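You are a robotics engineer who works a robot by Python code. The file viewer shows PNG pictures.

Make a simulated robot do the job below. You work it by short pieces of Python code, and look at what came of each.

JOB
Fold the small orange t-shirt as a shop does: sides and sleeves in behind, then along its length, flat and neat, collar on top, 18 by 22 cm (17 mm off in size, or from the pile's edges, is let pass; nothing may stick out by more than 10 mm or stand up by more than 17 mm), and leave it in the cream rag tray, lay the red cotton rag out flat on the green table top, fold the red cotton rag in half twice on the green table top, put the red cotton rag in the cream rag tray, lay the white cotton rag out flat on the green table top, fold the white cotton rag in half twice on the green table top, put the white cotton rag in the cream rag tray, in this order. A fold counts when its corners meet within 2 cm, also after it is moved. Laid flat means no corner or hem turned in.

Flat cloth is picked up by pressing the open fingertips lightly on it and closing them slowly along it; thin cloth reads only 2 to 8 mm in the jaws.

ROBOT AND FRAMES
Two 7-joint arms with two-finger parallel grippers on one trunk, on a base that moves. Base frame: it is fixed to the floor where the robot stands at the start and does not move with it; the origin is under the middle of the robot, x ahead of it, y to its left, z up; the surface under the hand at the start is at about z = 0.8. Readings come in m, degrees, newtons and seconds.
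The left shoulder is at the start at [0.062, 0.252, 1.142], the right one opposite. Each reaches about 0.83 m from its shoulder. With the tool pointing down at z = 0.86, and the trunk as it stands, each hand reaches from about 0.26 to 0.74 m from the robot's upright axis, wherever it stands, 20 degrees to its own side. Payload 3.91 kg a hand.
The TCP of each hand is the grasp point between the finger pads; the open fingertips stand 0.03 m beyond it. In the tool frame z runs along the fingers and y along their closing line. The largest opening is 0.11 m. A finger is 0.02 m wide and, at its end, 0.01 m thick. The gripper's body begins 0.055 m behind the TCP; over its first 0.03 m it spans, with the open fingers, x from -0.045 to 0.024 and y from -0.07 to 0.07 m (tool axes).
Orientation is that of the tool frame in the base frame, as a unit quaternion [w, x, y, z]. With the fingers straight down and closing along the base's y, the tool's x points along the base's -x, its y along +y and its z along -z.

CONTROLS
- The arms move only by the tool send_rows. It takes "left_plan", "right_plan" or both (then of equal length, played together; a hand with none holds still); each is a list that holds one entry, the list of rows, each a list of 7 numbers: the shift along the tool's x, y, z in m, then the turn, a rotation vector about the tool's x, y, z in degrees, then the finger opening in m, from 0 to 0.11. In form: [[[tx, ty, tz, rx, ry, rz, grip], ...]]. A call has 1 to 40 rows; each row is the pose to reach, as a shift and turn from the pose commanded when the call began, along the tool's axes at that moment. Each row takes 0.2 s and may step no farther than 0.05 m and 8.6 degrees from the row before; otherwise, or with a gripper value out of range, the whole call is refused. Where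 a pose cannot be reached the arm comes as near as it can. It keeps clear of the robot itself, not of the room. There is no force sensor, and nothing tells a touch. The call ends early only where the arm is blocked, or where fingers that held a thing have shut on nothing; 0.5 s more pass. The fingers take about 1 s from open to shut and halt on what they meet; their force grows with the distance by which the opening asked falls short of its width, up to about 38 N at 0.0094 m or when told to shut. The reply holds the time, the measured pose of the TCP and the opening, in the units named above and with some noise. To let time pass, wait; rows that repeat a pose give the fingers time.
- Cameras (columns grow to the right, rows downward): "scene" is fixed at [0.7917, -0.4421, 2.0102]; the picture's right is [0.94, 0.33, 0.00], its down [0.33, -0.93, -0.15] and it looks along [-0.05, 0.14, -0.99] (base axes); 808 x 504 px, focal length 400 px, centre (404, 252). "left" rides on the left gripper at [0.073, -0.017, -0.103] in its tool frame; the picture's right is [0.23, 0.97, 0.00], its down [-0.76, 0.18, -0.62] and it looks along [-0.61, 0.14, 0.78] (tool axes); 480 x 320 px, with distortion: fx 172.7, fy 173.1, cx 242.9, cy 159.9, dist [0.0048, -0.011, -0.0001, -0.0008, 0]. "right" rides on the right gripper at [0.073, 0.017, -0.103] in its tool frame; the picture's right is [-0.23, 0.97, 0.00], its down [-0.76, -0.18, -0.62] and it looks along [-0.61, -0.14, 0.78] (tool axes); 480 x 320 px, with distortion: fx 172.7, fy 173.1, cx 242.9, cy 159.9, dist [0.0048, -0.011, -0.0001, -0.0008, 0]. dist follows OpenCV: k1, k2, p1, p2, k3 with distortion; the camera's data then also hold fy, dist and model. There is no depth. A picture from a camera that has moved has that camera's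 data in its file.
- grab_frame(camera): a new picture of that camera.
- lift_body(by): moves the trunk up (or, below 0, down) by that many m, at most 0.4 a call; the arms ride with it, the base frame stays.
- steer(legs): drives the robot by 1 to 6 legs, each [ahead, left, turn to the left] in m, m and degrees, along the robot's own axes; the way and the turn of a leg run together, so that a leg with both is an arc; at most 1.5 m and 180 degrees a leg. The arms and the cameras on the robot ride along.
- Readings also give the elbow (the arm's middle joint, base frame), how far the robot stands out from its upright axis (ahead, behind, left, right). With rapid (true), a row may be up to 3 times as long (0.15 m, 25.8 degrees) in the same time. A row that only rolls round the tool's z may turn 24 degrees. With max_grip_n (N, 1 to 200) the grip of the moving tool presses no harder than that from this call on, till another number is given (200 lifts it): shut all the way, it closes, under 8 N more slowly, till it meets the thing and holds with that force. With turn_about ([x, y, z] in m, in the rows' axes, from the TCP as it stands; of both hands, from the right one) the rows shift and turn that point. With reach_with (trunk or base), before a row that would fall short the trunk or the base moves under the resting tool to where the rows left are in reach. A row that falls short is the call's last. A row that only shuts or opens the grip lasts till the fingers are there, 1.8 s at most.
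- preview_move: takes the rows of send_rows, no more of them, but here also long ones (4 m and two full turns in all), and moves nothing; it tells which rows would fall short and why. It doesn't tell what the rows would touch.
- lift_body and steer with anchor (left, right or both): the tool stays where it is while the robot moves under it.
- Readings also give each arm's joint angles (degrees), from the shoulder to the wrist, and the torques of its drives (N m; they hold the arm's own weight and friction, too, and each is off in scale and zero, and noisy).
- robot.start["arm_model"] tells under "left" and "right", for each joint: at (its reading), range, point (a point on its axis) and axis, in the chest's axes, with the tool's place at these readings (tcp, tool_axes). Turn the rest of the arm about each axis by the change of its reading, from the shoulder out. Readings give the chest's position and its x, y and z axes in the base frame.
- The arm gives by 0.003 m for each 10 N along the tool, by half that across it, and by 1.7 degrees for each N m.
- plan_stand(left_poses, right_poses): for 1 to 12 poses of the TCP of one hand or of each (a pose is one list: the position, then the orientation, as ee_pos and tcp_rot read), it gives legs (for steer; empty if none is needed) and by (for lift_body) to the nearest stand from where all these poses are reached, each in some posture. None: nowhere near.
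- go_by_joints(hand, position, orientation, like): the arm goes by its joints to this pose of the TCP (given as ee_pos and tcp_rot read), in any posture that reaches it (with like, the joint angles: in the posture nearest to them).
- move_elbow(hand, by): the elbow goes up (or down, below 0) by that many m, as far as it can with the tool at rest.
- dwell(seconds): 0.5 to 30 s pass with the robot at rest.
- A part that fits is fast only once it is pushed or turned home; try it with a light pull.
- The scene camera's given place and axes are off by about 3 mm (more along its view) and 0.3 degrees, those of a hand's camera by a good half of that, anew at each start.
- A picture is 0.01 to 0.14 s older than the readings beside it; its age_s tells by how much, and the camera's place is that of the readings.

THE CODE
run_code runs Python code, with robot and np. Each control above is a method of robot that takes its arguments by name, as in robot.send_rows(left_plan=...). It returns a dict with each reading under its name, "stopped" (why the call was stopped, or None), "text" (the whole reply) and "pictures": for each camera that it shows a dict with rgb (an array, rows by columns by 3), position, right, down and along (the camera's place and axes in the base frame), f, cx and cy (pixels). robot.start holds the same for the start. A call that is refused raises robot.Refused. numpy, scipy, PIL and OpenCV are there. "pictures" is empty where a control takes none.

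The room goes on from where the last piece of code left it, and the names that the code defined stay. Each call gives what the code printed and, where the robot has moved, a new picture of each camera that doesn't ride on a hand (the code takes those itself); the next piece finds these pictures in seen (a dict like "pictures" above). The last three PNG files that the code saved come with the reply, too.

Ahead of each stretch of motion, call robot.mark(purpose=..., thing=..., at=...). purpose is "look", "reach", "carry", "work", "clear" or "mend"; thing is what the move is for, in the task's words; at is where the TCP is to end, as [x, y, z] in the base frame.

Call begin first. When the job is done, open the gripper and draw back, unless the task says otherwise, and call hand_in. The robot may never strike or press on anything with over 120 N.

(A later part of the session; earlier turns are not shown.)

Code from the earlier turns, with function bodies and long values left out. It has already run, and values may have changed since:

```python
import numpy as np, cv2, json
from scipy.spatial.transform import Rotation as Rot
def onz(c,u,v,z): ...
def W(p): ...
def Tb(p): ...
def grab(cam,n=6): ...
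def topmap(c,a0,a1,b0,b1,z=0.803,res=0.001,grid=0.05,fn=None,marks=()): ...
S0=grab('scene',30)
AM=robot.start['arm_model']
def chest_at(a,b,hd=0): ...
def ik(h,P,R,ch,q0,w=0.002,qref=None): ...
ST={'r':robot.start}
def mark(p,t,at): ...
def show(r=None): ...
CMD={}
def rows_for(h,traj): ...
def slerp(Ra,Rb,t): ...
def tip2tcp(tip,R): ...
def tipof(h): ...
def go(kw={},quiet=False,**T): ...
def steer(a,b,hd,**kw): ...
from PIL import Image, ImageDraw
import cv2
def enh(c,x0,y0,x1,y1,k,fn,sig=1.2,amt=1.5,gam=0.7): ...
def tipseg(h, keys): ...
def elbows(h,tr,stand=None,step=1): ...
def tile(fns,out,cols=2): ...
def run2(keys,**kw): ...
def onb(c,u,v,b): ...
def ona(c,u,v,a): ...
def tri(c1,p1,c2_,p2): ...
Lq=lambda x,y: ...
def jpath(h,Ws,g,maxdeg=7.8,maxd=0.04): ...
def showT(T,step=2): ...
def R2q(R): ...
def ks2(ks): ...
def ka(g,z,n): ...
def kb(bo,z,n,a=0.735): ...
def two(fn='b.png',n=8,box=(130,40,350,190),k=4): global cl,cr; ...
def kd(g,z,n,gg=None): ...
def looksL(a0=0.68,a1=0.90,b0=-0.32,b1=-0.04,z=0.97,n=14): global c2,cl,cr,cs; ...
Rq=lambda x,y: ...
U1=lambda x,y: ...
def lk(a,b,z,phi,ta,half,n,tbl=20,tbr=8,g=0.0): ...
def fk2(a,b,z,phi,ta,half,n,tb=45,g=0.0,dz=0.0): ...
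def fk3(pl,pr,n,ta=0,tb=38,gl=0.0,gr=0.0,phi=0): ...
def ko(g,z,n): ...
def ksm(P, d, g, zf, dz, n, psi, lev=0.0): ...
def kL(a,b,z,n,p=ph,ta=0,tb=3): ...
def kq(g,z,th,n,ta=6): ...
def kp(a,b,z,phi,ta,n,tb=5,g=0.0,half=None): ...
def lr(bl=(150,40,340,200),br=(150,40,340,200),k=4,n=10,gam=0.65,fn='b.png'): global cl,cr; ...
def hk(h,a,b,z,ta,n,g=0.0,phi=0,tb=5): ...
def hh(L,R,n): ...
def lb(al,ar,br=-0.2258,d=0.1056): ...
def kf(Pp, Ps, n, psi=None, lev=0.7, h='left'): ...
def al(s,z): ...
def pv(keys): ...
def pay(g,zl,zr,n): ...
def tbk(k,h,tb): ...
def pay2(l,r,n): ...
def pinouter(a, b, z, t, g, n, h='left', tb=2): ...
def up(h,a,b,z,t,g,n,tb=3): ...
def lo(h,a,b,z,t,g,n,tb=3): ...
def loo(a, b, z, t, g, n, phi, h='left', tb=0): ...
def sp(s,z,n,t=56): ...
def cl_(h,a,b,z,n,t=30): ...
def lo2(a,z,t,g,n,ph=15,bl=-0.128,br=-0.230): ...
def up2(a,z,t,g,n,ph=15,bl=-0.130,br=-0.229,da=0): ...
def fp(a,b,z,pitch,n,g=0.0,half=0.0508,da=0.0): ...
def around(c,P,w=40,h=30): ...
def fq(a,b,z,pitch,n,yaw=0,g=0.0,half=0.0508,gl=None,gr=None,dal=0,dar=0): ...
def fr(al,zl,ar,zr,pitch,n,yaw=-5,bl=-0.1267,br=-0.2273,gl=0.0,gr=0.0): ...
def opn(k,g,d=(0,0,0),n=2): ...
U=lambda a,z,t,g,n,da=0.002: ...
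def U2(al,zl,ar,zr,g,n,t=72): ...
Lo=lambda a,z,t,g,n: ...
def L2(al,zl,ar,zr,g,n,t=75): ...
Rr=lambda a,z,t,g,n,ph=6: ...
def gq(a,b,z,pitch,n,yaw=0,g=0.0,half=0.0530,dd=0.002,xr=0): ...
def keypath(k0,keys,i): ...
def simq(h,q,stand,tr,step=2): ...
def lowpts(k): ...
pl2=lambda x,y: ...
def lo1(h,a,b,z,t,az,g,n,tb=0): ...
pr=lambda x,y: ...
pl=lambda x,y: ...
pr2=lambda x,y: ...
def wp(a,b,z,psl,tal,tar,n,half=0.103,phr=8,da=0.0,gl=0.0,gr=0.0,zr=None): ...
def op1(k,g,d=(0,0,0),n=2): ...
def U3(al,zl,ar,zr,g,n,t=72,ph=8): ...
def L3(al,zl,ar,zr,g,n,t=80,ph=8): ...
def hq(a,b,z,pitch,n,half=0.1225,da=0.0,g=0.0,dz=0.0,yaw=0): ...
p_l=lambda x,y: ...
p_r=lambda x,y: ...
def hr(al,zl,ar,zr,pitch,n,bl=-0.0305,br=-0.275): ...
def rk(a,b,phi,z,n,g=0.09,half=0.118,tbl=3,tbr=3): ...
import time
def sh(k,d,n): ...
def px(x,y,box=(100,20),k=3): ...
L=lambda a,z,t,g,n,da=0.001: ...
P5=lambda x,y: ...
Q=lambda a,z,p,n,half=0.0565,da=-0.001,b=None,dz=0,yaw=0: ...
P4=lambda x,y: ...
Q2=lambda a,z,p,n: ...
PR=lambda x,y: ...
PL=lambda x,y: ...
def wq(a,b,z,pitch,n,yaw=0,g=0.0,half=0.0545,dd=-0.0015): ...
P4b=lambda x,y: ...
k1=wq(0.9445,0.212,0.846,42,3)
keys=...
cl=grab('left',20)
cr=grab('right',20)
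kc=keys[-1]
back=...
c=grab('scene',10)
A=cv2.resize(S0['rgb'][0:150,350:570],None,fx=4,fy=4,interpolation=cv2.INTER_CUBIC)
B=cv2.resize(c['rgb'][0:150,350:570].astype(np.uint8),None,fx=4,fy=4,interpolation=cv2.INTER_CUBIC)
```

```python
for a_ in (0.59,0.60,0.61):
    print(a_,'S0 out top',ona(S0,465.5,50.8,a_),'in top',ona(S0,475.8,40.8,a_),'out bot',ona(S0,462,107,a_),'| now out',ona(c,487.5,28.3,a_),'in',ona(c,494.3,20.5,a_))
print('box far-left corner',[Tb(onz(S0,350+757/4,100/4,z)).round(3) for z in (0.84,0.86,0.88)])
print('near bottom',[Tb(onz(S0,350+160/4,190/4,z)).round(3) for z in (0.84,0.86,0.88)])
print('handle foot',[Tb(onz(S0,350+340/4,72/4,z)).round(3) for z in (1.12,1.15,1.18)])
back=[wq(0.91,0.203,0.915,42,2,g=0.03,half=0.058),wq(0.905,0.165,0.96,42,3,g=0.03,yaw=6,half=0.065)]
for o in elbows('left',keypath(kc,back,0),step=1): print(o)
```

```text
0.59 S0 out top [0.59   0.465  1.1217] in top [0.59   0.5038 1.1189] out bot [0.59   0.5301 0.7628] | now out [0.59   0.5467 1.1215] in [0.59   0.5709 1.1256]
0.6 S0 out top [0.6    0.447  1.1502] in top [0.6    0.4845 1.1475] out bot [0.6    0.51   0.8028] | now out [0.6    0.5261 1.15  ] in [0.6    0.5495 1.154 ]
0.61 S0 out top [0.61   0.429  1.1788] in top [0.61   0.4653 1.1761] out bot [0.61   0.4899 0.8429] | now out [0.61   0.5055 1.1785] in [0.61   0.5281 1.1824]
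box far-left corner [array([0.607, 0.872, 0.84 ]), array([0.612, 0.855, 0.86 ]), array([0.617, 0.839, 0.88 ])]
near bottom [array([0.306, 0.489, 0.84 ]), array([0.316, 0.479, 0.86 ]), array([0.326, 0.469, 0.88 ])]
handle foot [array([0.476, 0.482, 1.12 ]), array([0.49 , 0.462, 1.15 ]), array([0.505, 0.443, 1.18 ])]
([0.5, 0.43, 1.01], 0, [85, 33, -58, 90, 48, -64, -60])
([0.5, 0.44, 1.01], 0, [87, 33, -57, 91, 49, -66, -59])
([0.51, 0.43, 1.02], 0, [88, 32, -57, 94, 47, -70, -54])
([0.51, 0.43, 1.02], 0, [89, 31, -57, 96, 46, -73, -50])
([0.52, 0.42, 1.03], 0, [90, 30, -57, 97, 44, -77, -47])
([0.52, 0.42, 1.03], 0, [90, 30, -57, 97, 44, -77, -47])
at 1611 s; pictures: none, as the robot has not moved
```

```python
def Rl(yaw,pitch,cam=1):
    y_,p_=np.radians(yaw),np.radians(pitch)
    z=np.array([np.sin(p_)*np.cos(y_),np.sin(p_)*np.sin(y_),-np.cos(p_)])
    x=cam*np.array([np.cos(p_)*np.cos(y_),np.cos(p_)*np.sin(y_),np.sin(p_)])
    return np.stack([x,np.cross(z,x),z],1)
rg=np.array(AM['left']['range']); print(rg.tolist())
q0=np.array([90,30,-57,97,44,-77,-47.])
res=[]
for a_ in (-0.2,-0.12,-0.04,0.04):
  for b_ in (-0.12,-0.04,0.04):
    for hd in (14,30):
      ch=chest_at(a_,b_,hd)
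      for yaw in (10,25):
        for pitch in (65,85):
          for cam in (1,-1):
            R=Rl(yaw,pitch,cam); q=q0.copy(); q[6]+=-80*cam; m=1e9; e=0
            for bb in (0.50,0.41):
                q,err,deg,pts=ik('left',tip2tcp(np.array([0.375,bb,1.15]),R),R,ch,q); e=max(e,err); m=min(m,np.min(np.minimum(q-rg[:,0],rg[:,1]-q)))
            if e<0.002: res.append((round(m),a_,b_,hd,yaw,pitch,cam,np.round(q).astype(int).tolist(),np.round(pts[3],2).tolist()))
res.sort(key=lambda r:-r[0])
for r_ in res[:12]: print(r_)
for a_ in (-0.12,-0.04,0.04):
    print([r_ for r_ in res if r_[1]==a_][:4])
```

```text
[[-66.0, 170.0], [-23.0, 147.0], [-147.0, 147.0], [2.0, 144.0], [-164.0, 164.0], [-115.0, 115.0], [-172.0, 172.0]]
(54, -0.2, -0.12, 30, 10, 85, -1, [89, 31, -41, 90, 29, -41, 28], [-0.11, 0.4, 1.02])
(52, -0.2, -0.12, 30, 10, 65, -1, [101, 29, -46, 82, 46, -62, 20], [-0.08, 0.4, 1.08])
(49, -0.2, -0.12, 30, 25, 85, -1, [90, 26, -45, 92, 6, -55, 47], [-0.09, 0.38, 1.02])
(47, -0.2, -0.04, 30, 10, 65, -1, [101, 25, -50, 91, 39, -68, 33], [-0.07, 0.47, 1.08])
(45, -0.2, -0.12, 30, 25, 65, -1, [104, 26, -52, 84, 31, -70, 40], [-0.07, 0.39, 1.09])
(45, -0.2, -0.04, 30, 10, 85, -1, [87, 26, -44, 99, 17, -51, 38], [-0.09, 0.46, 1.01])
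(45, -0.2, -0.04, 30, 25, 85, 1, [95, 24, -56, 99, 1, -66, -122], [-0.07, 0.45, 1.04])
(44, -0.2, -0.12, 14, 10, 65, -1, [92, 56, -38, 100, 49, -65, 29], [-0.08, 0.44, 1.08])
(44, -0.12, -0.12, 30, 10, 65, -1, [96, 40, -42, 100, 49, -67, 26], [-0.07, 0.43, 1.07])
(43, -0.2, -0.04, 30, 25, 85, -1, [90, 20, -49, 99, -1, -66, 52], [-0.06, 0.44, 1.02])
(40, -0.2, 0.04, 30, 10, 65, -1, [102, 19, -53, 97, 32, -75, 42], [-0.04, 0.52, 1.08])
(40, -0.2, 0.04, 30, 10, 85, -1, [87, 19, -48, 104, 8, -60, 45], [-0.06, 0.51, 1.0])
[(44, -0.12, -0.12, 30, 10, 65, -1, [96, 40, -42, 100, 49, -67, 26], [-0.07, 0.43, 1.07]), (37, -0.12, -0.12, 30, 10, 85, -1, [81, 43, -37, 107, 31, -45, 34], [-0.1, 0.43, 1.02]), (37, -0.12, -0.12, 30, 25, 65, -1, [99, 37, -47, 103, 33, -78, 43], [-0.05, 0.42, 1.08]), (34, -0.12, -0.04, 30, 10, 65, -1, [97, 36, -46, 110, 42, -74, 37], [-0.04, 0.5, 1.07])]
[(29, -0.04, -0.12, 30, 10, 65, -1, [90, 53, -36, 115, 55, -68, 30], [-0.06, 0.45, 1.07]), (25, -0.04, -0.12, 30, 25, 65, 1, [97, 51, -47, 119, 40, -79, -131], [-0.04, 0.45, 1.09]), (25, -0.04, -0.12, 30, 25, 65, -1, [94, 48, -42, 119, 39, -81, 47], [-0.03, 0.45, 1.07]), (22, -0.04, -0.12, 30, 10, 85, 1, [81, 61, -42, 122, 31, -41, -131], [-0.12, 0.45, 1.06])]
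[(17, 0.04, -0.12, 30, 10, 65, -1, [87, 71, -36, 127, 64, -61, 35], [-0.08, 0.46, 1.1]), (12, 0.04, -0.12, 30, 25, 65, 1, [95, 66, -43, 132, 48, -77, -126], [-0.05, 0.46, 1.1]), (12, 0.04, -0.12, 30, 25, 65, -1, [91, 64, -39, 132, 47, -79, 52], [-0.04, 0.46, 1.09]), (11, 0.04, -0.12, 30, 10, 85, 1, [83, 82, -49, 133, 26, -33, -115], [-0.14, 0.45, 1.12])]
at 1611 s; pictures: none, as the robot has not moved
```

```python
topmap(c,-0.9,0.7,-1.1,0.9,z=0.15,res=0.0022,grid=0.2,fn='l.png'); topmap(S0,-0.9,0.7,-1.1,0.9,z=0.15,res=0.0022,grid=0.2,fn='r.png'); tile(['l.png','r.png'],'a.png')
im=Image.open('a.png'); im.resize((int(im.width*0.85),int(im.height*0.85))).save('a.png')
print([Tb(onz(c,30,180,z)).round(2) for z in (0.0,0.3,0.6,0.8)])
```

```text
[array([-0.99, -0.91,  0.  ]), array([-0.71, -0.79,  0.3 ]), array([-0.43, -0.67,  0.6 ]), array([-0.24, -0.59,  0.8 ])]
at 1611 s; pictures: a.png
```

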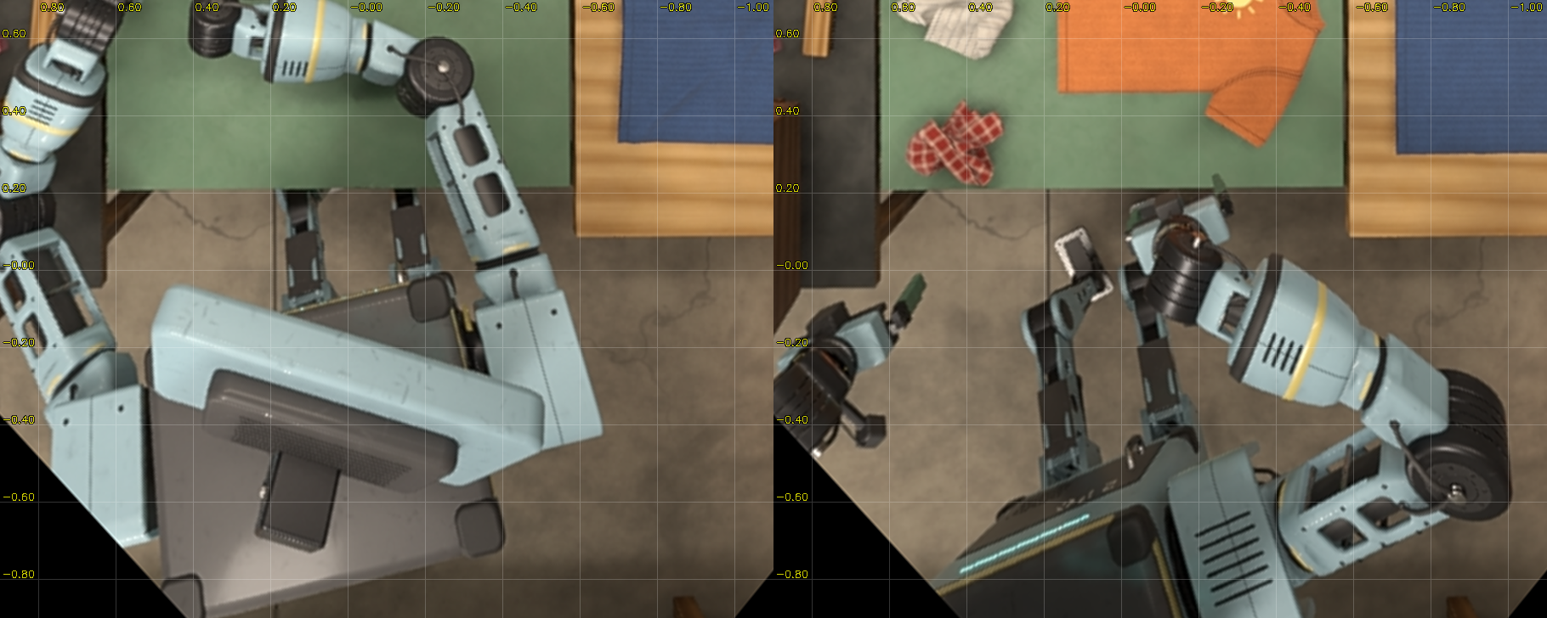

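```python
back=[wq(0.912,0.198,0.915,42,2,g=0.03,half=0.058),wq(0.91,0.135,0.965,42,4,g=0.04,yaw=8,half=0.07)]
print([o[0] for o in elbows('left',keypath(kc,back,0),step=1)])
mark('clear','white cotton rag',(0.89,0.135,0.99))
ok=run2(back); show()
if ok and Tb(ST['r']['left_elbow'])[1]<0.425:
    mark('mend','lid of the wooden box',(0.47,0.28,0.99))
    steer(-0.05,-0.10,27)
c=grab('scene',8); topmap(c,0.84,1.16,0.08,0.38,z=0.84,res=0.0005,fn='a.png');
cl=grab('left',6); enh(cl,0,0,480,320,2,'b.png',gam=0.9)
```

```text
[[0.5, 0.43, 1.01], [0.5, 0.43, 1.01], [0.51, 0.43, 1.02], [0.52, 0.42, 1.02], [0.53, 0.41, 1.02], [0.53, 0.41, 1.03], [0.53, 0.41, 1.03]]
left t 1613.2 tip [0.8992 0.2052 0.9673] err mm [-0.2  1.   1.1] deg [-0.2 -0.1  0. ] open 0.0403 q [ 91  26 -58  97  41 -79 -43] tq [19.44, 1.6, 7.65, 3.67]
right t 1613.2 tip [0.9207 0.0659 0.9641] err mm [-0.1  0.1  0.2] deg [-0.1 -0.1  0.1] open 0.0408 q [ 95  17 -66  95  33 -87 -24] tq [15.52, -1.49, 7.12, 1.43]
t 1613.2 stopped None base [ 0.284 -0.042 13.7  ] chest [ 0.325 -0.035  1.155]
  left [0.8791 0.2066 0.9896] z [ 0.67 -0.05 -0.74] x [-0.03  1.   -0.09] open 0.0403 q [90.6, 26.5, -57.6, 96.7, 41.4, -79.0, -42.8] elb [0.53 0.4  1.03]
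  right [0.9015 0.059  0.9862] z [ 0.64  0.23 -0.74] x [ 0.25 -0.97 -0.09] open 0.0408 q [94.6, 17.4, -65.7, 94.7, 32.8, -86.9, -24.0] elb [ 0.72 -0.27  1.04]
['stands out: [0.68, 0.29, 0.45, 0.4]']
t 1615.8 stopped None base [-0.049 -0.103 27.2  ] chest [-0.007 -0.084  1.155]
  left [0.4758 0.2807 0.9898] z [ 0.66  0.11 -0.74] x [-0.26  0.96 -0.09] open 0.0403 q [90.5, 26.5, -57.6, 96.7, 41.4, -78.9, -42.9] elb [0.09 0.39 1.03]
  right [0.5319 0.142  0.9867] z [ 0.57  0.37 -0.74] x [ 0.46 -0.88 -0.09] open 0.0408 q [94.6, 17.4, -65.7, 94.7, 32.7, -86.9, -23.9] elb [ 0.43 -0.22  1.04]
at 1616 s; pictures: scene, a.png, b.png
```

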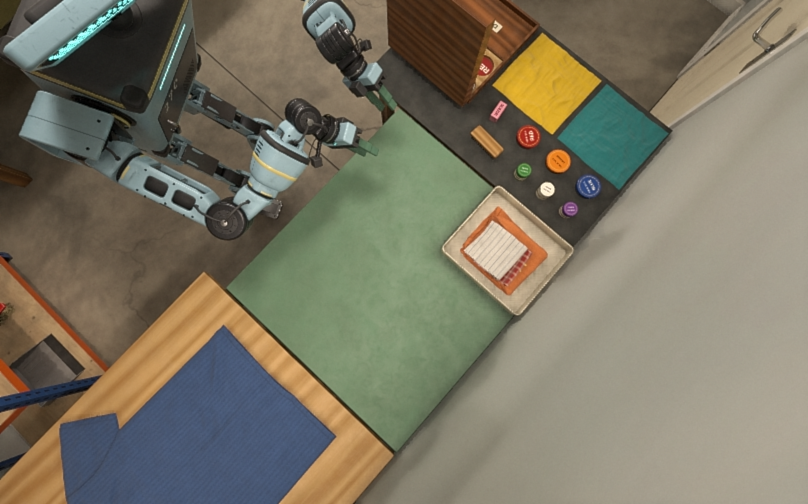

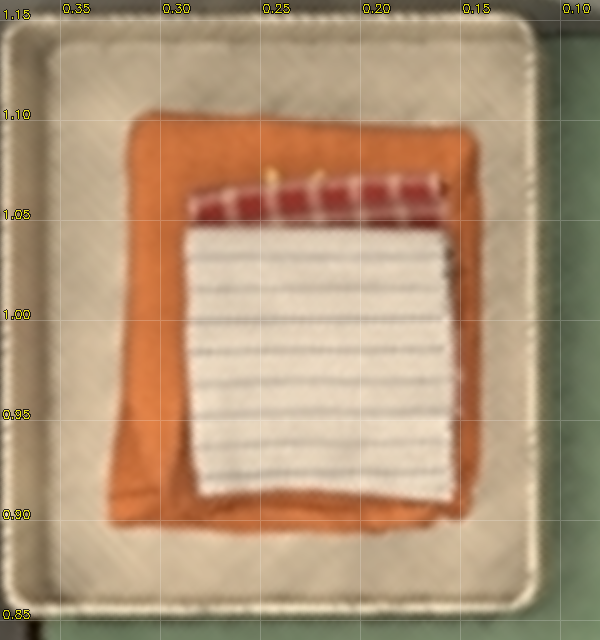

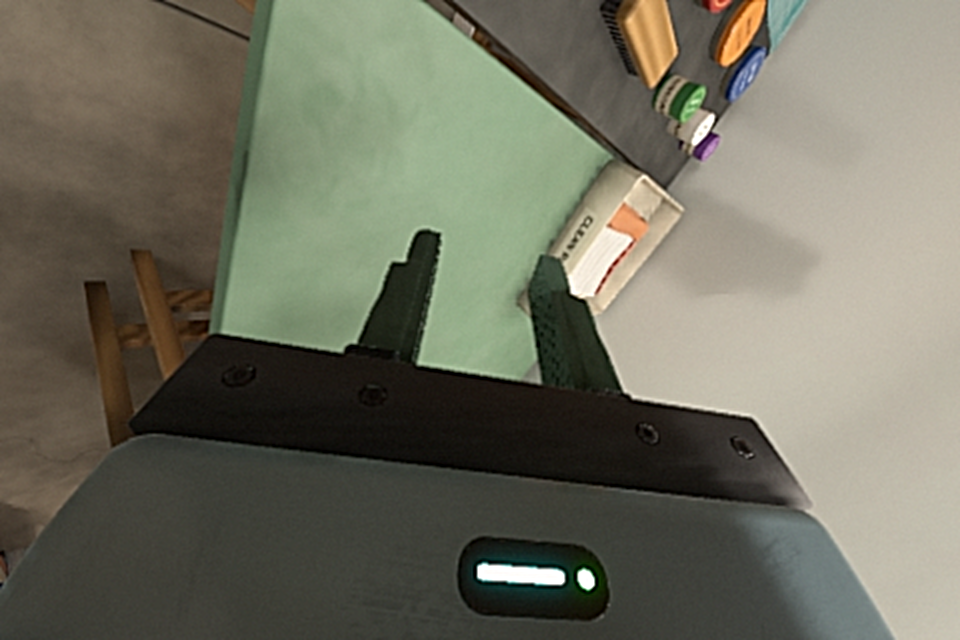

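```python
cr=grab('right',8); enh(cr,0,0,480,320,2,'b.png',gam=0.7)
P0=tipof('left'); R0_=CMD['left'][1]
for cam in (1,-1):
    ks=[(np.array([0.40,0.33,1.10]),slerp(R0_,Rl(15,65,cam),0.5) if False else Rot.from_rotvec(0.5*Rot.from_matrix(Rl(15,65,cam)@R0_.T).as_rotvec()).as_matrix()@R0_,0.08,7),(np.array([0.30,0.42,1.19]),Rl(15,65,cam),0.11,7),(np.array([0.29,0.49,1.19]),Rl(15,65,cam),0.11,3),(np.array([0.36,0.50,1.15]),Rl(15,65,cam),0.11,3),(np.array([0.36,0.41,1.15]),Rl(15,65,cam),0.11,5)]
    tr=tipseg('left',ks); print(cam,len(tr))
    for o in elbows('left',tr,step=3): print('  ',o)
    print(robot.preview_move(left_plan=[rows_for('left',tr)])['text'])
```

```text
1 25
   ([0.08, 0.4, 1.04], 0, [93, 29, -58, 100, 42, -81, -47])
   ([0.06, 0.43, 1.07], 0, [99, 36, -60, 111, 44, -85, -62])
   ([0.02, 0.46, 1.11], 0, [105, 44, -60, 119, 48, -87, -79])
   ([-0.05, 0.48, 1.13], 0, [108, 57, -58, 125, 52, -80, -100])
   ([-0.12, 0.48, 1.14], 0, [110, 69, -55, 128, 60, -70, -125])
   ([-0.17, 0.48, 1.15], 0, [109, 78, -54, 121, 68, -60, -144])
   ([-0.14, 0.48, 1.14], 0, [106, 72, -57, 113, 64, -55, -147])
   ([-0.11, 0.48, 1.13], 0, [105, 68, -58, 115, 57, -58, -140])
   ([-0.09, 0.48, 1.13], 0, [106, 64, -58, 123, 52, -65, -131])
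   ([-0.09, 0.48, 1.13], 0, [106, 64, -58, 123, 52, -65, -131])
every row is in reach
-1 25
   ([0.08, 0.4, 1.03], 0, [90, 28, -54, 100, 42, -81, -38])
   ([0.05, 0.42, 1.02], 0, [88, 34, -44, 111, 45, -84, -22])
   ([0.03, 0.43, 1.02], 0, [86, 37, -34, 119, 47, -89, -6])
   ([-0.0, 0.44, 1.02], 0, [82, 42, -22, 124, 49, -91, 8])
   ([-0.03, 0.45, 1.02], 0, [79, 44, -10, 127, 51, -94, 22])
   ([-0.05, 0.45, 1.02], 0, [75, 47, -2, 121, 55, -91, 19])
   ([-0.04, 0.45, 1.01], 0, [75, 44, -5, 113, 51, -84, 13])
   ([-0.02, 0.44, 1.0], 0, [75, 41, -10, 115, 45, -84, 17])
   ([0.0, 0.43, 0.99], 0, [76, 37, -14, 123, 41, -90, 25])
   ([0.0, 0.43, 0.99], 0, [76, 37, -14, 123, 41, -90, 25])
every row is in reach
at 1616 s; pictures: scene, b.png
```

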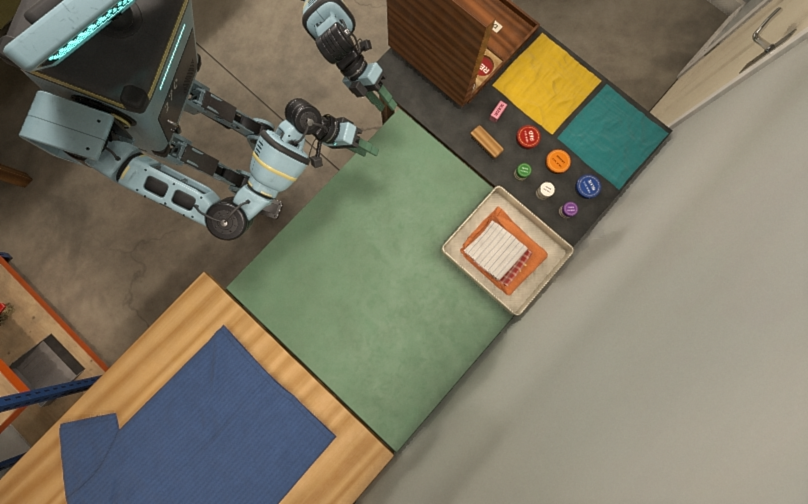

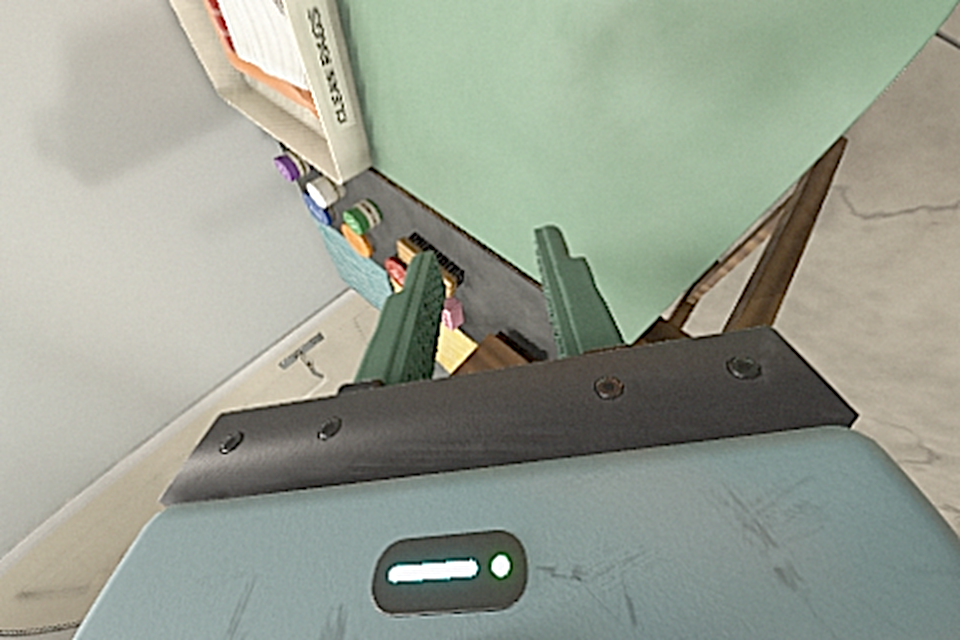

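```python
RL=Rl(15,65,-1)
Rm=Rot.from_rotvec(0.5*Rot.from_matrix(RL@R0_.T).as_rotvec()).as_matrix()@R0_
mark('mend','lid of the wooden box',(0.245,0.385,1.19))
ok=go(left=tipseg('left',[(np.array([0.39,0.32,1.09]),Rm,0.08,7),(np.array([0.27,0.39,1.18]),RL,0.11,7)]))
cl=grab('left',8); clA=cl; enh(cl,0,0,480,320,2,'b.png',gam=0.7); show()
```

```text
left t 1619.0 tip [0.2701 0.3891 1.1793] err mm [ 0.1 -0.9 -0.8] deg [-0.1 -0.2 -0. ] open 0.1099 q [ 73  49  -4 137  54 -96  33] tq [12.73, 6.02, 4.25, -0.28]
t 1619.0 stopped None base [-0.049 -0.103 27.2  ] chest [-0.007 -0.084  1.155]
  left [0.2438 0.3821 1.1919] z [ 0.88  0.23 -0.42] x [-0.4  -0.11 -0.91] open 0.1099 q [73.3, 49.0, -4.2, 137.0, 54.5, -95.8, 33.1] elb [-0.06  0.45  1.02]
  right [0.532  0.1421 0.9862] z [ 0.57  0.37 -0.74] x [ 0.46 -0.88 -0.09] open 0.0408 q [94.6, 17.4, -65.7, 94.7, 32.7, -86.9, -23.9] elb [ 0.43 -0.22  1.04]
at 1619 s; pictures: scene, b.png
```

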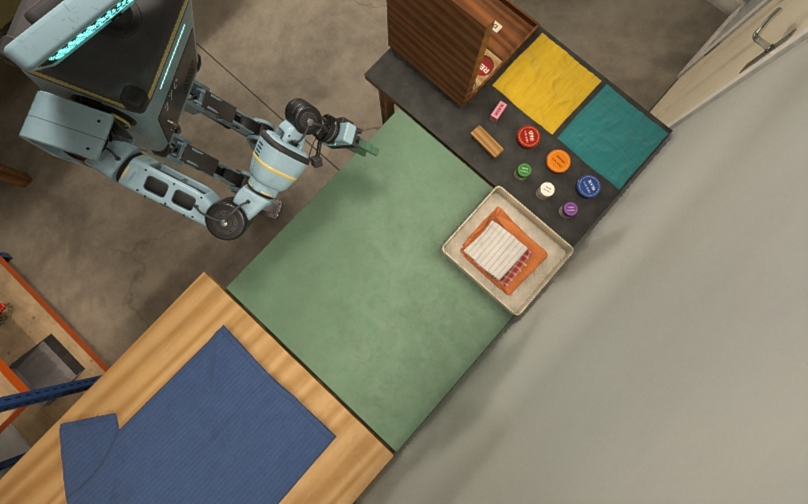

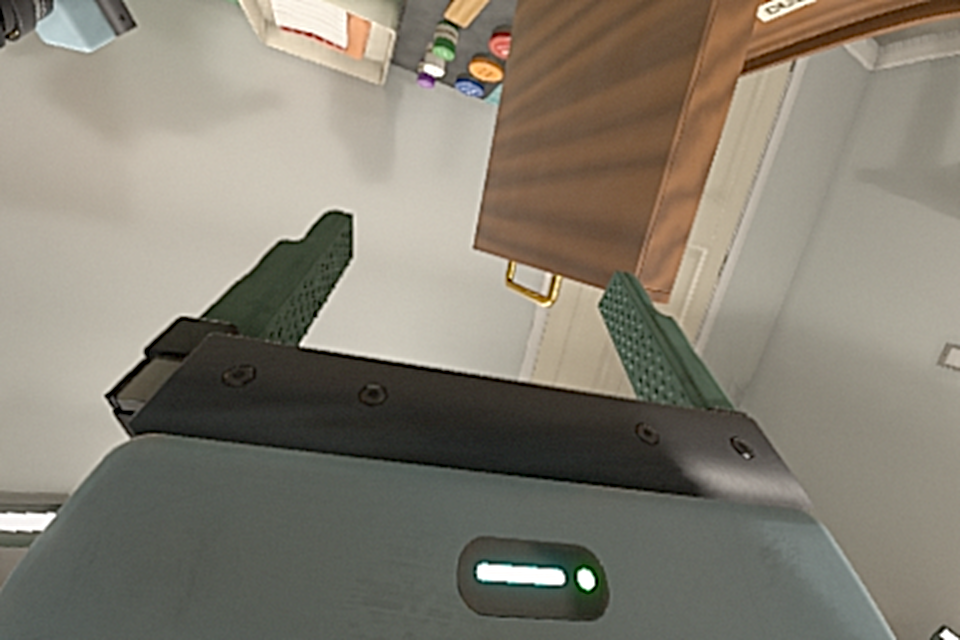

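```python
c=grab('scene',10)
F,e=tri(cl,(237,124),c,(487.5,28.3)); print('far top outer',F,e)
print('near top outer',onb(cl,318.5,146,F[1]),Tb(onz(cl,318.5,146,F[2])).round(3))
N=onb(cl,318.5,146,F[1])
print('near top inner',ona(cl,333.5,151.5,N[0]))
print('near edge low outer',ona(cl,357,2,N[0]),'inner',ona(cl,371,35,N[0]))
print('handle',onb(cl,254,143,F[1]+0.02),onb(cl,276,151,F[1]+0.02))
print('S0 outer top',ona(S0,465.5,50.8,F[0]),'bot',ona(S0,462,107,F[0]),'now bot',ona(c,459.5,105,F[0]))
A=cv2.resize(S0['rgb'][0:130,400:540],None,fx=6,fy=6,interpolation=cv2.INTER_CUBIC); B=cv2.resize(c['rgb'][0:130,400:540].astype(np.uint8),None,fx=6,fy=6,interpolation=cv2.INTER_CUBIC)
Image.fromarray(np.hstack([A,B]).astype(np.uint8)).save('a.png')
```

```text
far top outer [0.6124 0.5004 1.1853] 0.0002
near top outer [0.2922 0.5004 1.1809] [0.355 0.564 1.185]
near top inner [0.2922 0.5281 1.1842]
near edge low outer [0.2922 0.4928 1.0275] inner [0.2922 0.5267 1.0469]
handle [0.515  0.5204 1.219 ] [0.4111 0.5204 1.214 ]
S0 outer top [0.6124 0.4247 1.1856] bot [0.6124 0.4851 0.8525] now bot [0.6124 0.4653 0.8914]
at 1619 s; pictures: a.png
```

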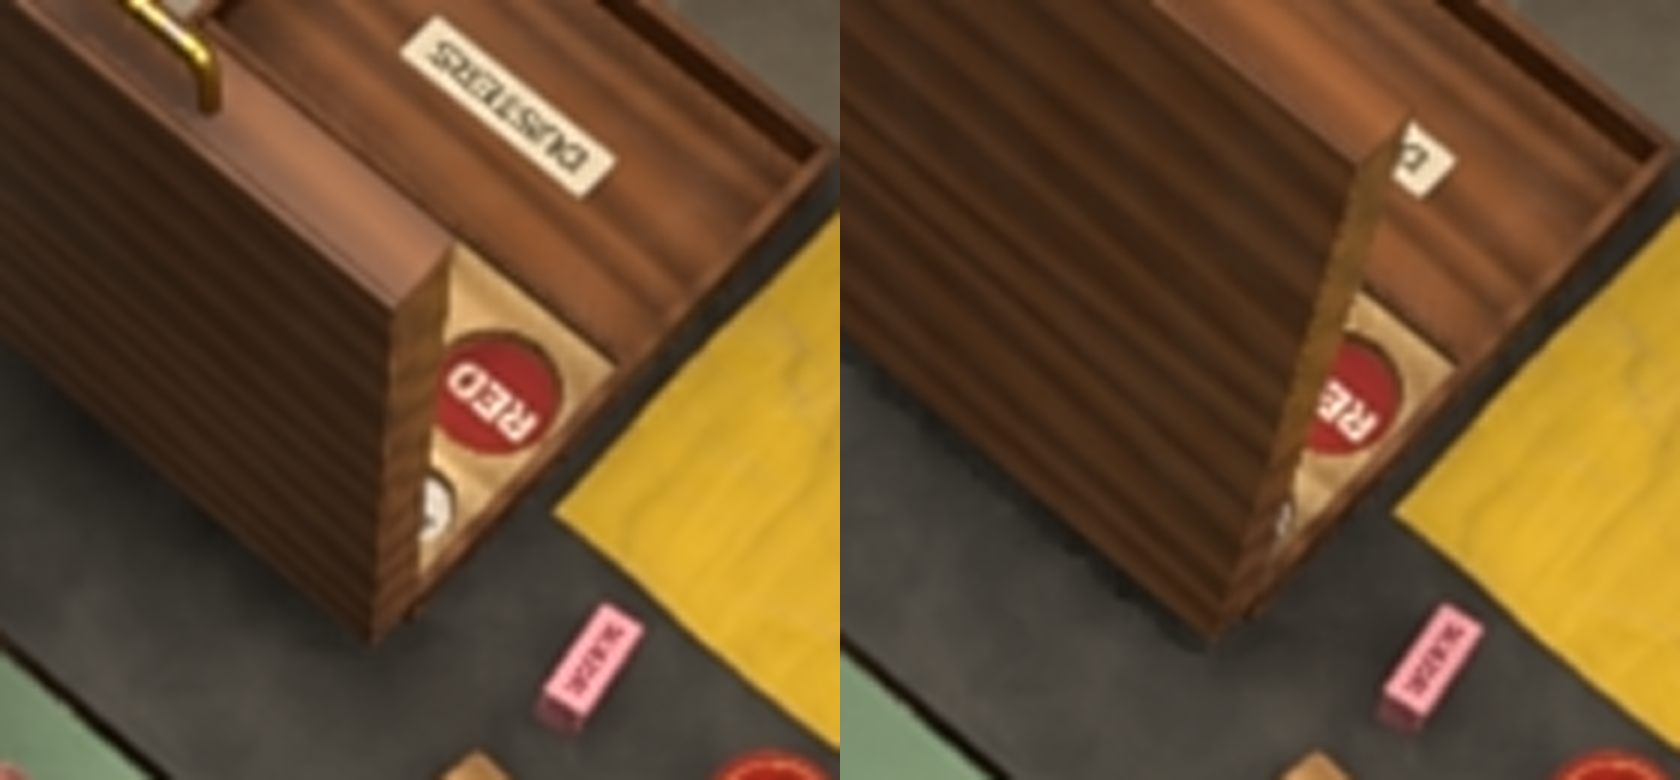

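```python
mark('mend','lid of the wooden box',(0.318,0.505,1.163))
ok=go(left=tipseg('left',[(np.array([0.245,0.45,1.185]),RL,0.11,3),(np.array([0.255,0.488,1.18]),RL,0.11,2),(np.array([0.342,0.512,1.15]),RL,0.11,5)]))
cl=grab('left',8); enh(cl,0,0,480,320,2,'b.png',gam=0.7)
c=grab('scene',6); enh(c,400,0,540,130,6,'a.png',gam=1.0)
```

```text
left t 1621.5 tip [0.3417 0.5112 1.1492] err mm [-0.4 -0.7 -0.9] deg [-0.  -0.2 -0.1] open 0.1099 q [ 71  47  -6 111  52 -78  12] tq [14.64, 7.78, 5.4, 3.47]
at 1622 s; pictures: scene, b.png, a.png
```

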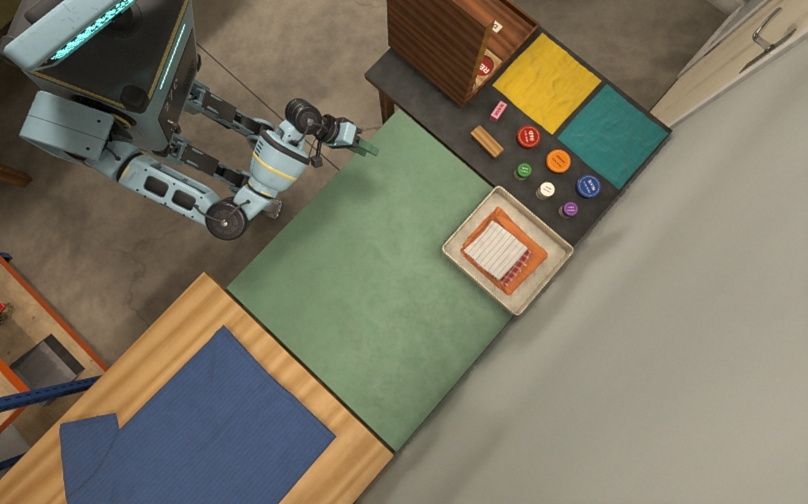

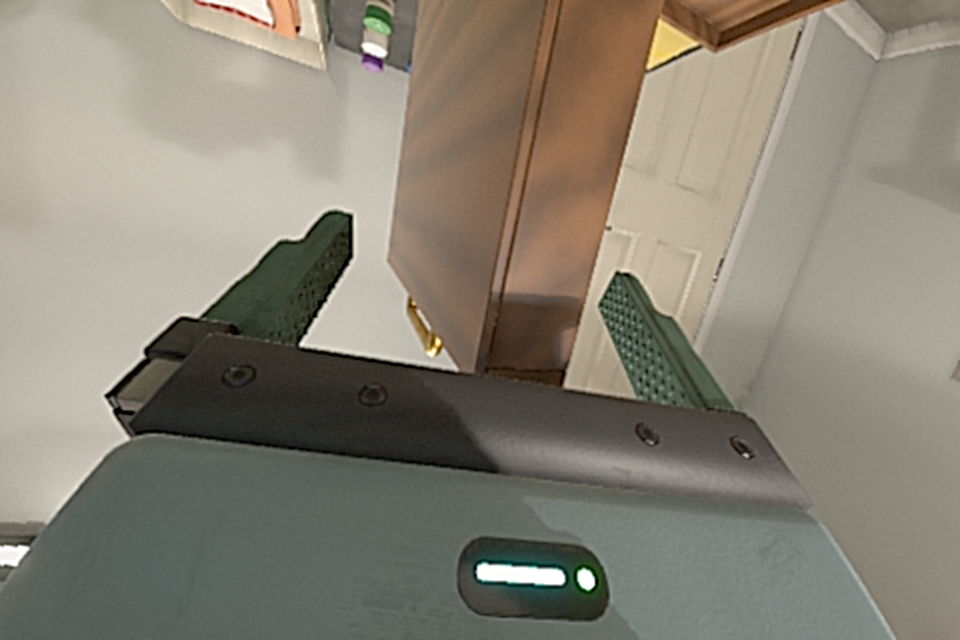

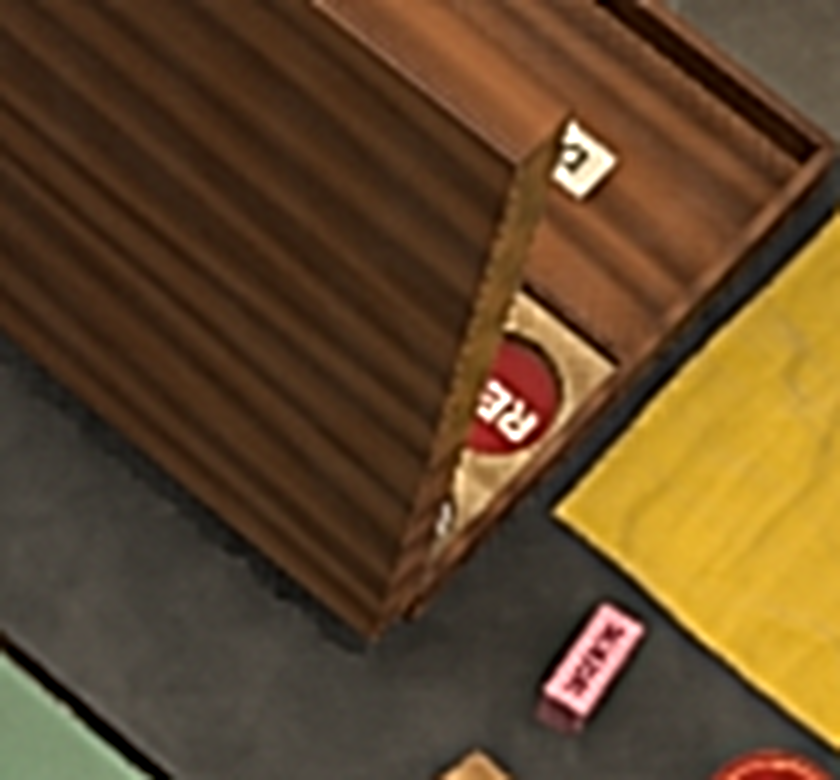

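```python
mark('mend','lid of the wooden box',(0.318,0.435,1.163))
ok=go(left=tipseg('left',[(np.array([0.342,0.495,1.15]),RL,0.11,2),(np.array([0.342,0.442,1.149]),RL,0.11,9)]))
time.sleep(0.8)
cl=grab('left',8); enh(cl,0,0,480,320,2,'b.png',gam=0.7)
c=grab('scene',8)
A=cv2.resize(S0['rgb'][0:130,400:540],None,fx=6,fy=6,interpolation=cv2.INTER_CUBIC); B=cv2.resize(c['rgb'][0:130,400:540].astype(np.uint8),None,fx=6,fy=6,interpolation=cv2.INTER_CUBIC)
Image.fromarray(np.hstack([A,B]).astype(np.uint8)).save('a.png')
```

```text
left t 1624.2 tip [0.3419 0.4417 1.1489] err mm [-0.2 -0.3 -0.2] deg [ 0.1 -0.2 -0. ] open 0.1099 q [ 72  44 -10 122  46 -85  22] tq [14.75, 5.78, 5.11, 2.58]
at 1624 s; pictures: scene, b.png, a.png
```

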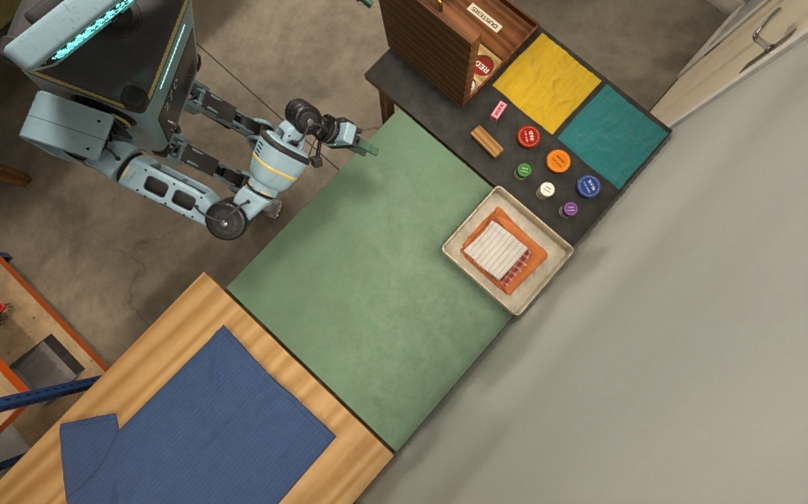

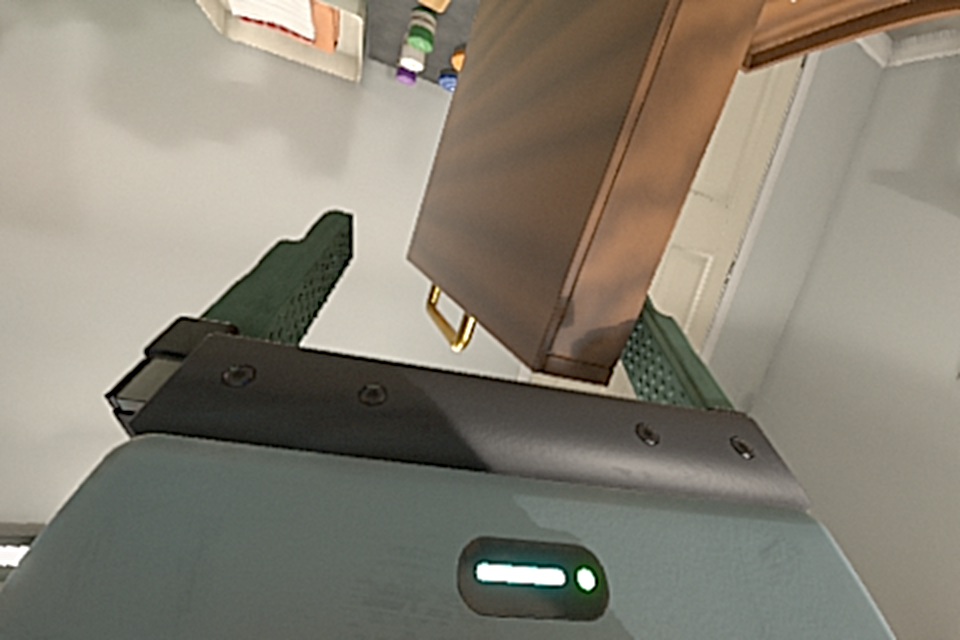

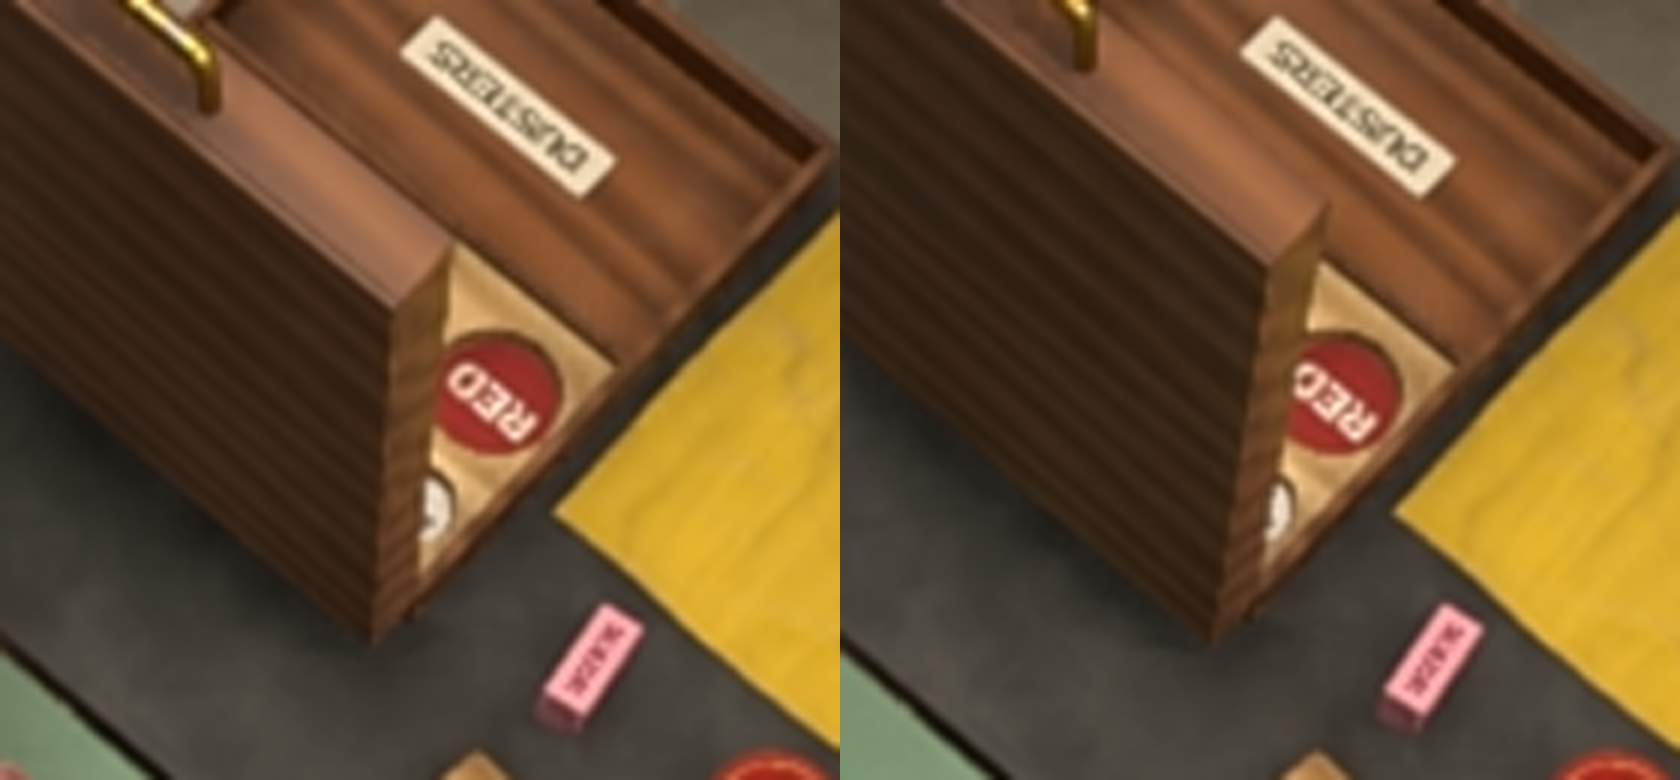

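```python
ok=go(left=tipseg('left',[(np.array([0.342,0.423,1.147]),RL,0.11,5)]))
mark('clear','lid of the wooden box',(0.225,0.33,1.15))
ok=go(left=tipseg('left',[(np.array([0.338,0.437,1.149]),RL,0.11,2),(np.array([0.245,0.412,1.175]),RL,0.11,5),(np.array([0.25,0.33,1.135]),RL,0.09,4)]))
time.sleep(1.5)
c=grab('scene',10)
A=cv2.resize(S0['rgb'][0:130,400:540],None,fx=6,fy=6,interpolation=cv2.INTER_CUBIC); B=cv2.resize(c['rgb'][0:130,400:540].astype(np.uint8),None,fx=6,fy=6,interpolation=cv2.INTER_CUBIC)
Image.fromarray(np.hstack([A,B]).astype(np.uint8)).save('a.png')
Image.fromarray(np.hstack([S0['rgb'],c['rgb']]).astype(np.uint8)).save('b.png'); show()
```

```text
left t 1625.5 tip [0.3417 0.4232 1.1466] err mm [-0.3  0.2 -0.5] deg [ 0.1 -0.2 -0. ] open 0.1099 q [ 72  43 -11 125  44 -86  25] tq [14.15, 5.73, 4.37, 3.05]
NOTE None ['left hand out of reach, approached as far as the arm can: row 10 (row 10: joint 4 at its end (1 is at the shoulder); short by 0.024 m and 0.0 degrees)']
t 1627.9 stopped None base [-0.049 -0.103 27.2  ] chest [-0.007 -0.084  1.154]
  left [0.2215 0.3642 1.1676] z [ 0.88  0.24 -0.42] x [-0.41 -0.11 -0.91] open 0.0948 q [66.2, 49.3, 0.3, 144.0, 54.2, -96.8, 35.5] elb [-0.08  0.45  1.  ]
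  right [0.5319 0.1424 0.9863] z [ 0.57  0.37 -0.74] x [ 0.46 -0.88 -0.09] open 0.0408 q [94.7, 17.4, -65.6, 94.7, 32.8, -87.0, -23.9] elb [ 0.43 -0.22  1.04]
t 1627.9 stopped None base [-0.049 -0.103 27.2  ] chest [-0.007 -0.084  1.154]
  left [0.2215 0.3642 1.1676] z [ 0.88  0.24 -0.42] x [-0.41 -0.11 -0.91] open 0.0948 q [66.2, 49.3, 0.3, 144.0, 54.2, -96.8, 35.5] elb [-0.08  0.45  1.  ]
  right [0.5319 0.1424 0.9863] z [ 0.57  0.37 -0.74] x [ 0.46 -0.88 -0.09] open 0.0408 q [94.7, 17.4, -65.6, 94.7, 32.8, -87.0, -23.9] elb [ 0.43 -0.22  1.04]
at 1628 s; pictures: scene, a.png, b.png
```

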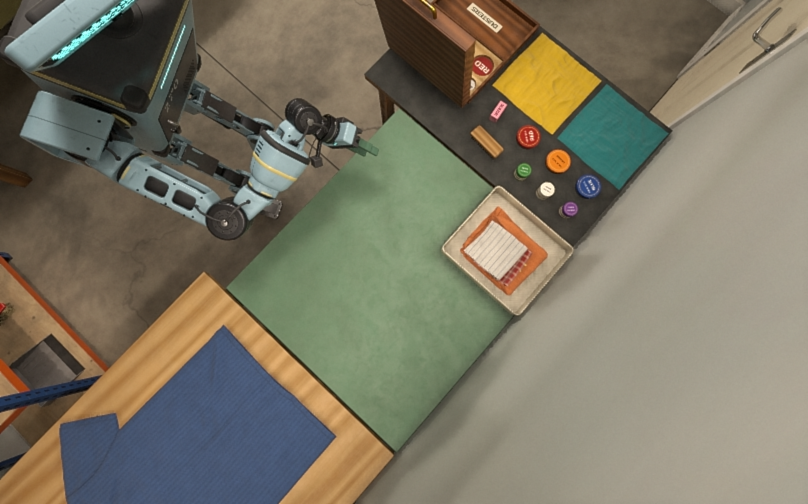

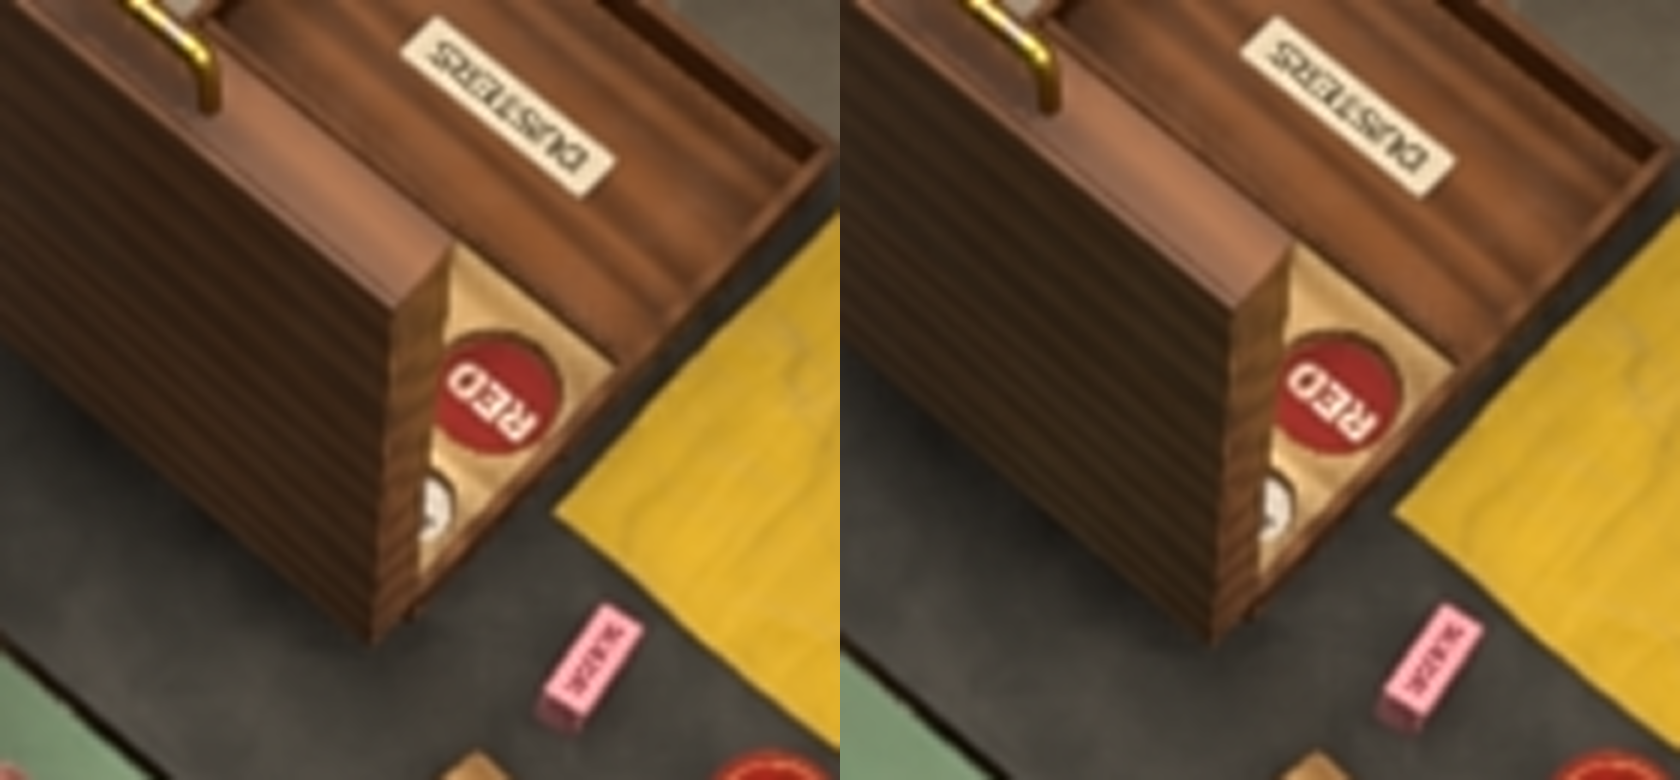

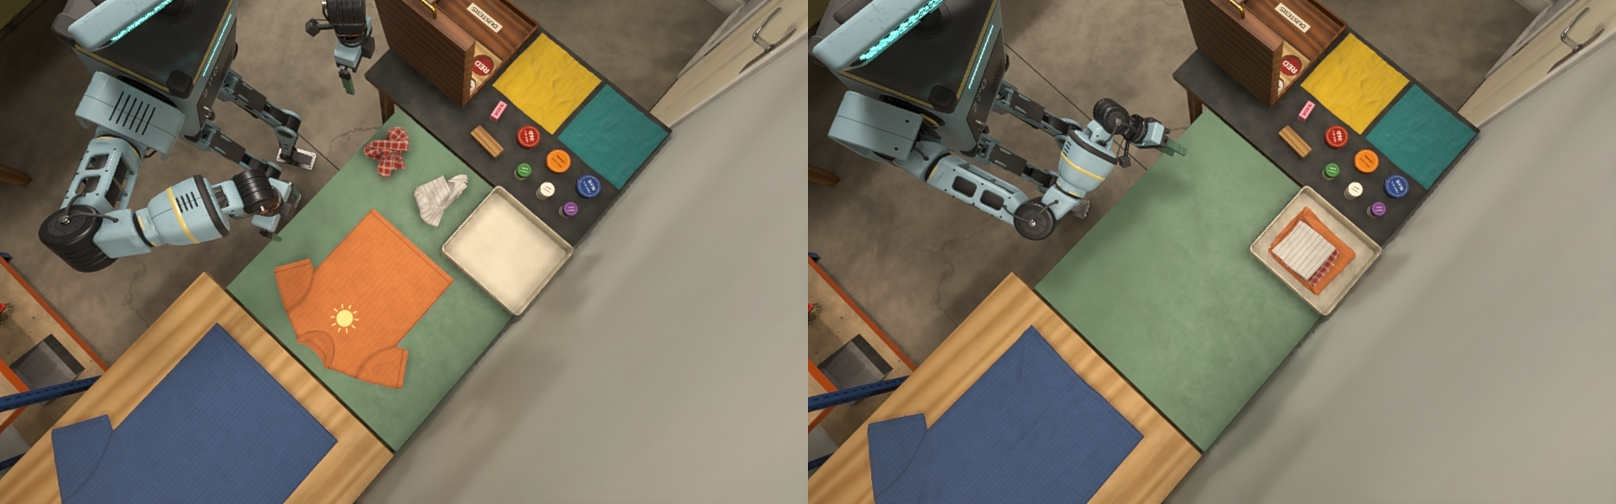

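```python
c=grab('scene',20)
m=topmap(c,0.86,1.15,0.10,0.37,z=0.815,res=0.0005,fn='a.png',grid=0.02).astype(float)
o=((m[...,0]-m[...,2])>85)&(m[...,1]>0.42*m[...,0])
n,lab,st,_=cv2.connectedComponentsWithStats(o.astype(np.uint8)); k=1+np.argmax(st[1:,4])
pts=np.argwhere(lab==k)[:,::-1].astype(np.float32); rect=cv2.minAreaRect(pts); print('shirt outline cm',np.round(np.array(rect[1])*0.05,1),'angle',round(rect[2],1))
for nm,p0,p1 in (('near corner',(218,323),(224,326)),('far corner',(337,440),(335,436)),('sleeve',(52,430),(60,424))):
    print('blue',nm,round(100*np.linalg.norm(onz(S0,*p0,0.80)-onz(c,*p1,0.80)),1),'cm')
```

```text
shirt outline cm [19.  21.4] angle 3.0
blue near corner 2.0 cm
blue far corner 1.2 cm
blue sleeve 2.7 cm
at 1628 s; pictures: a.png
```

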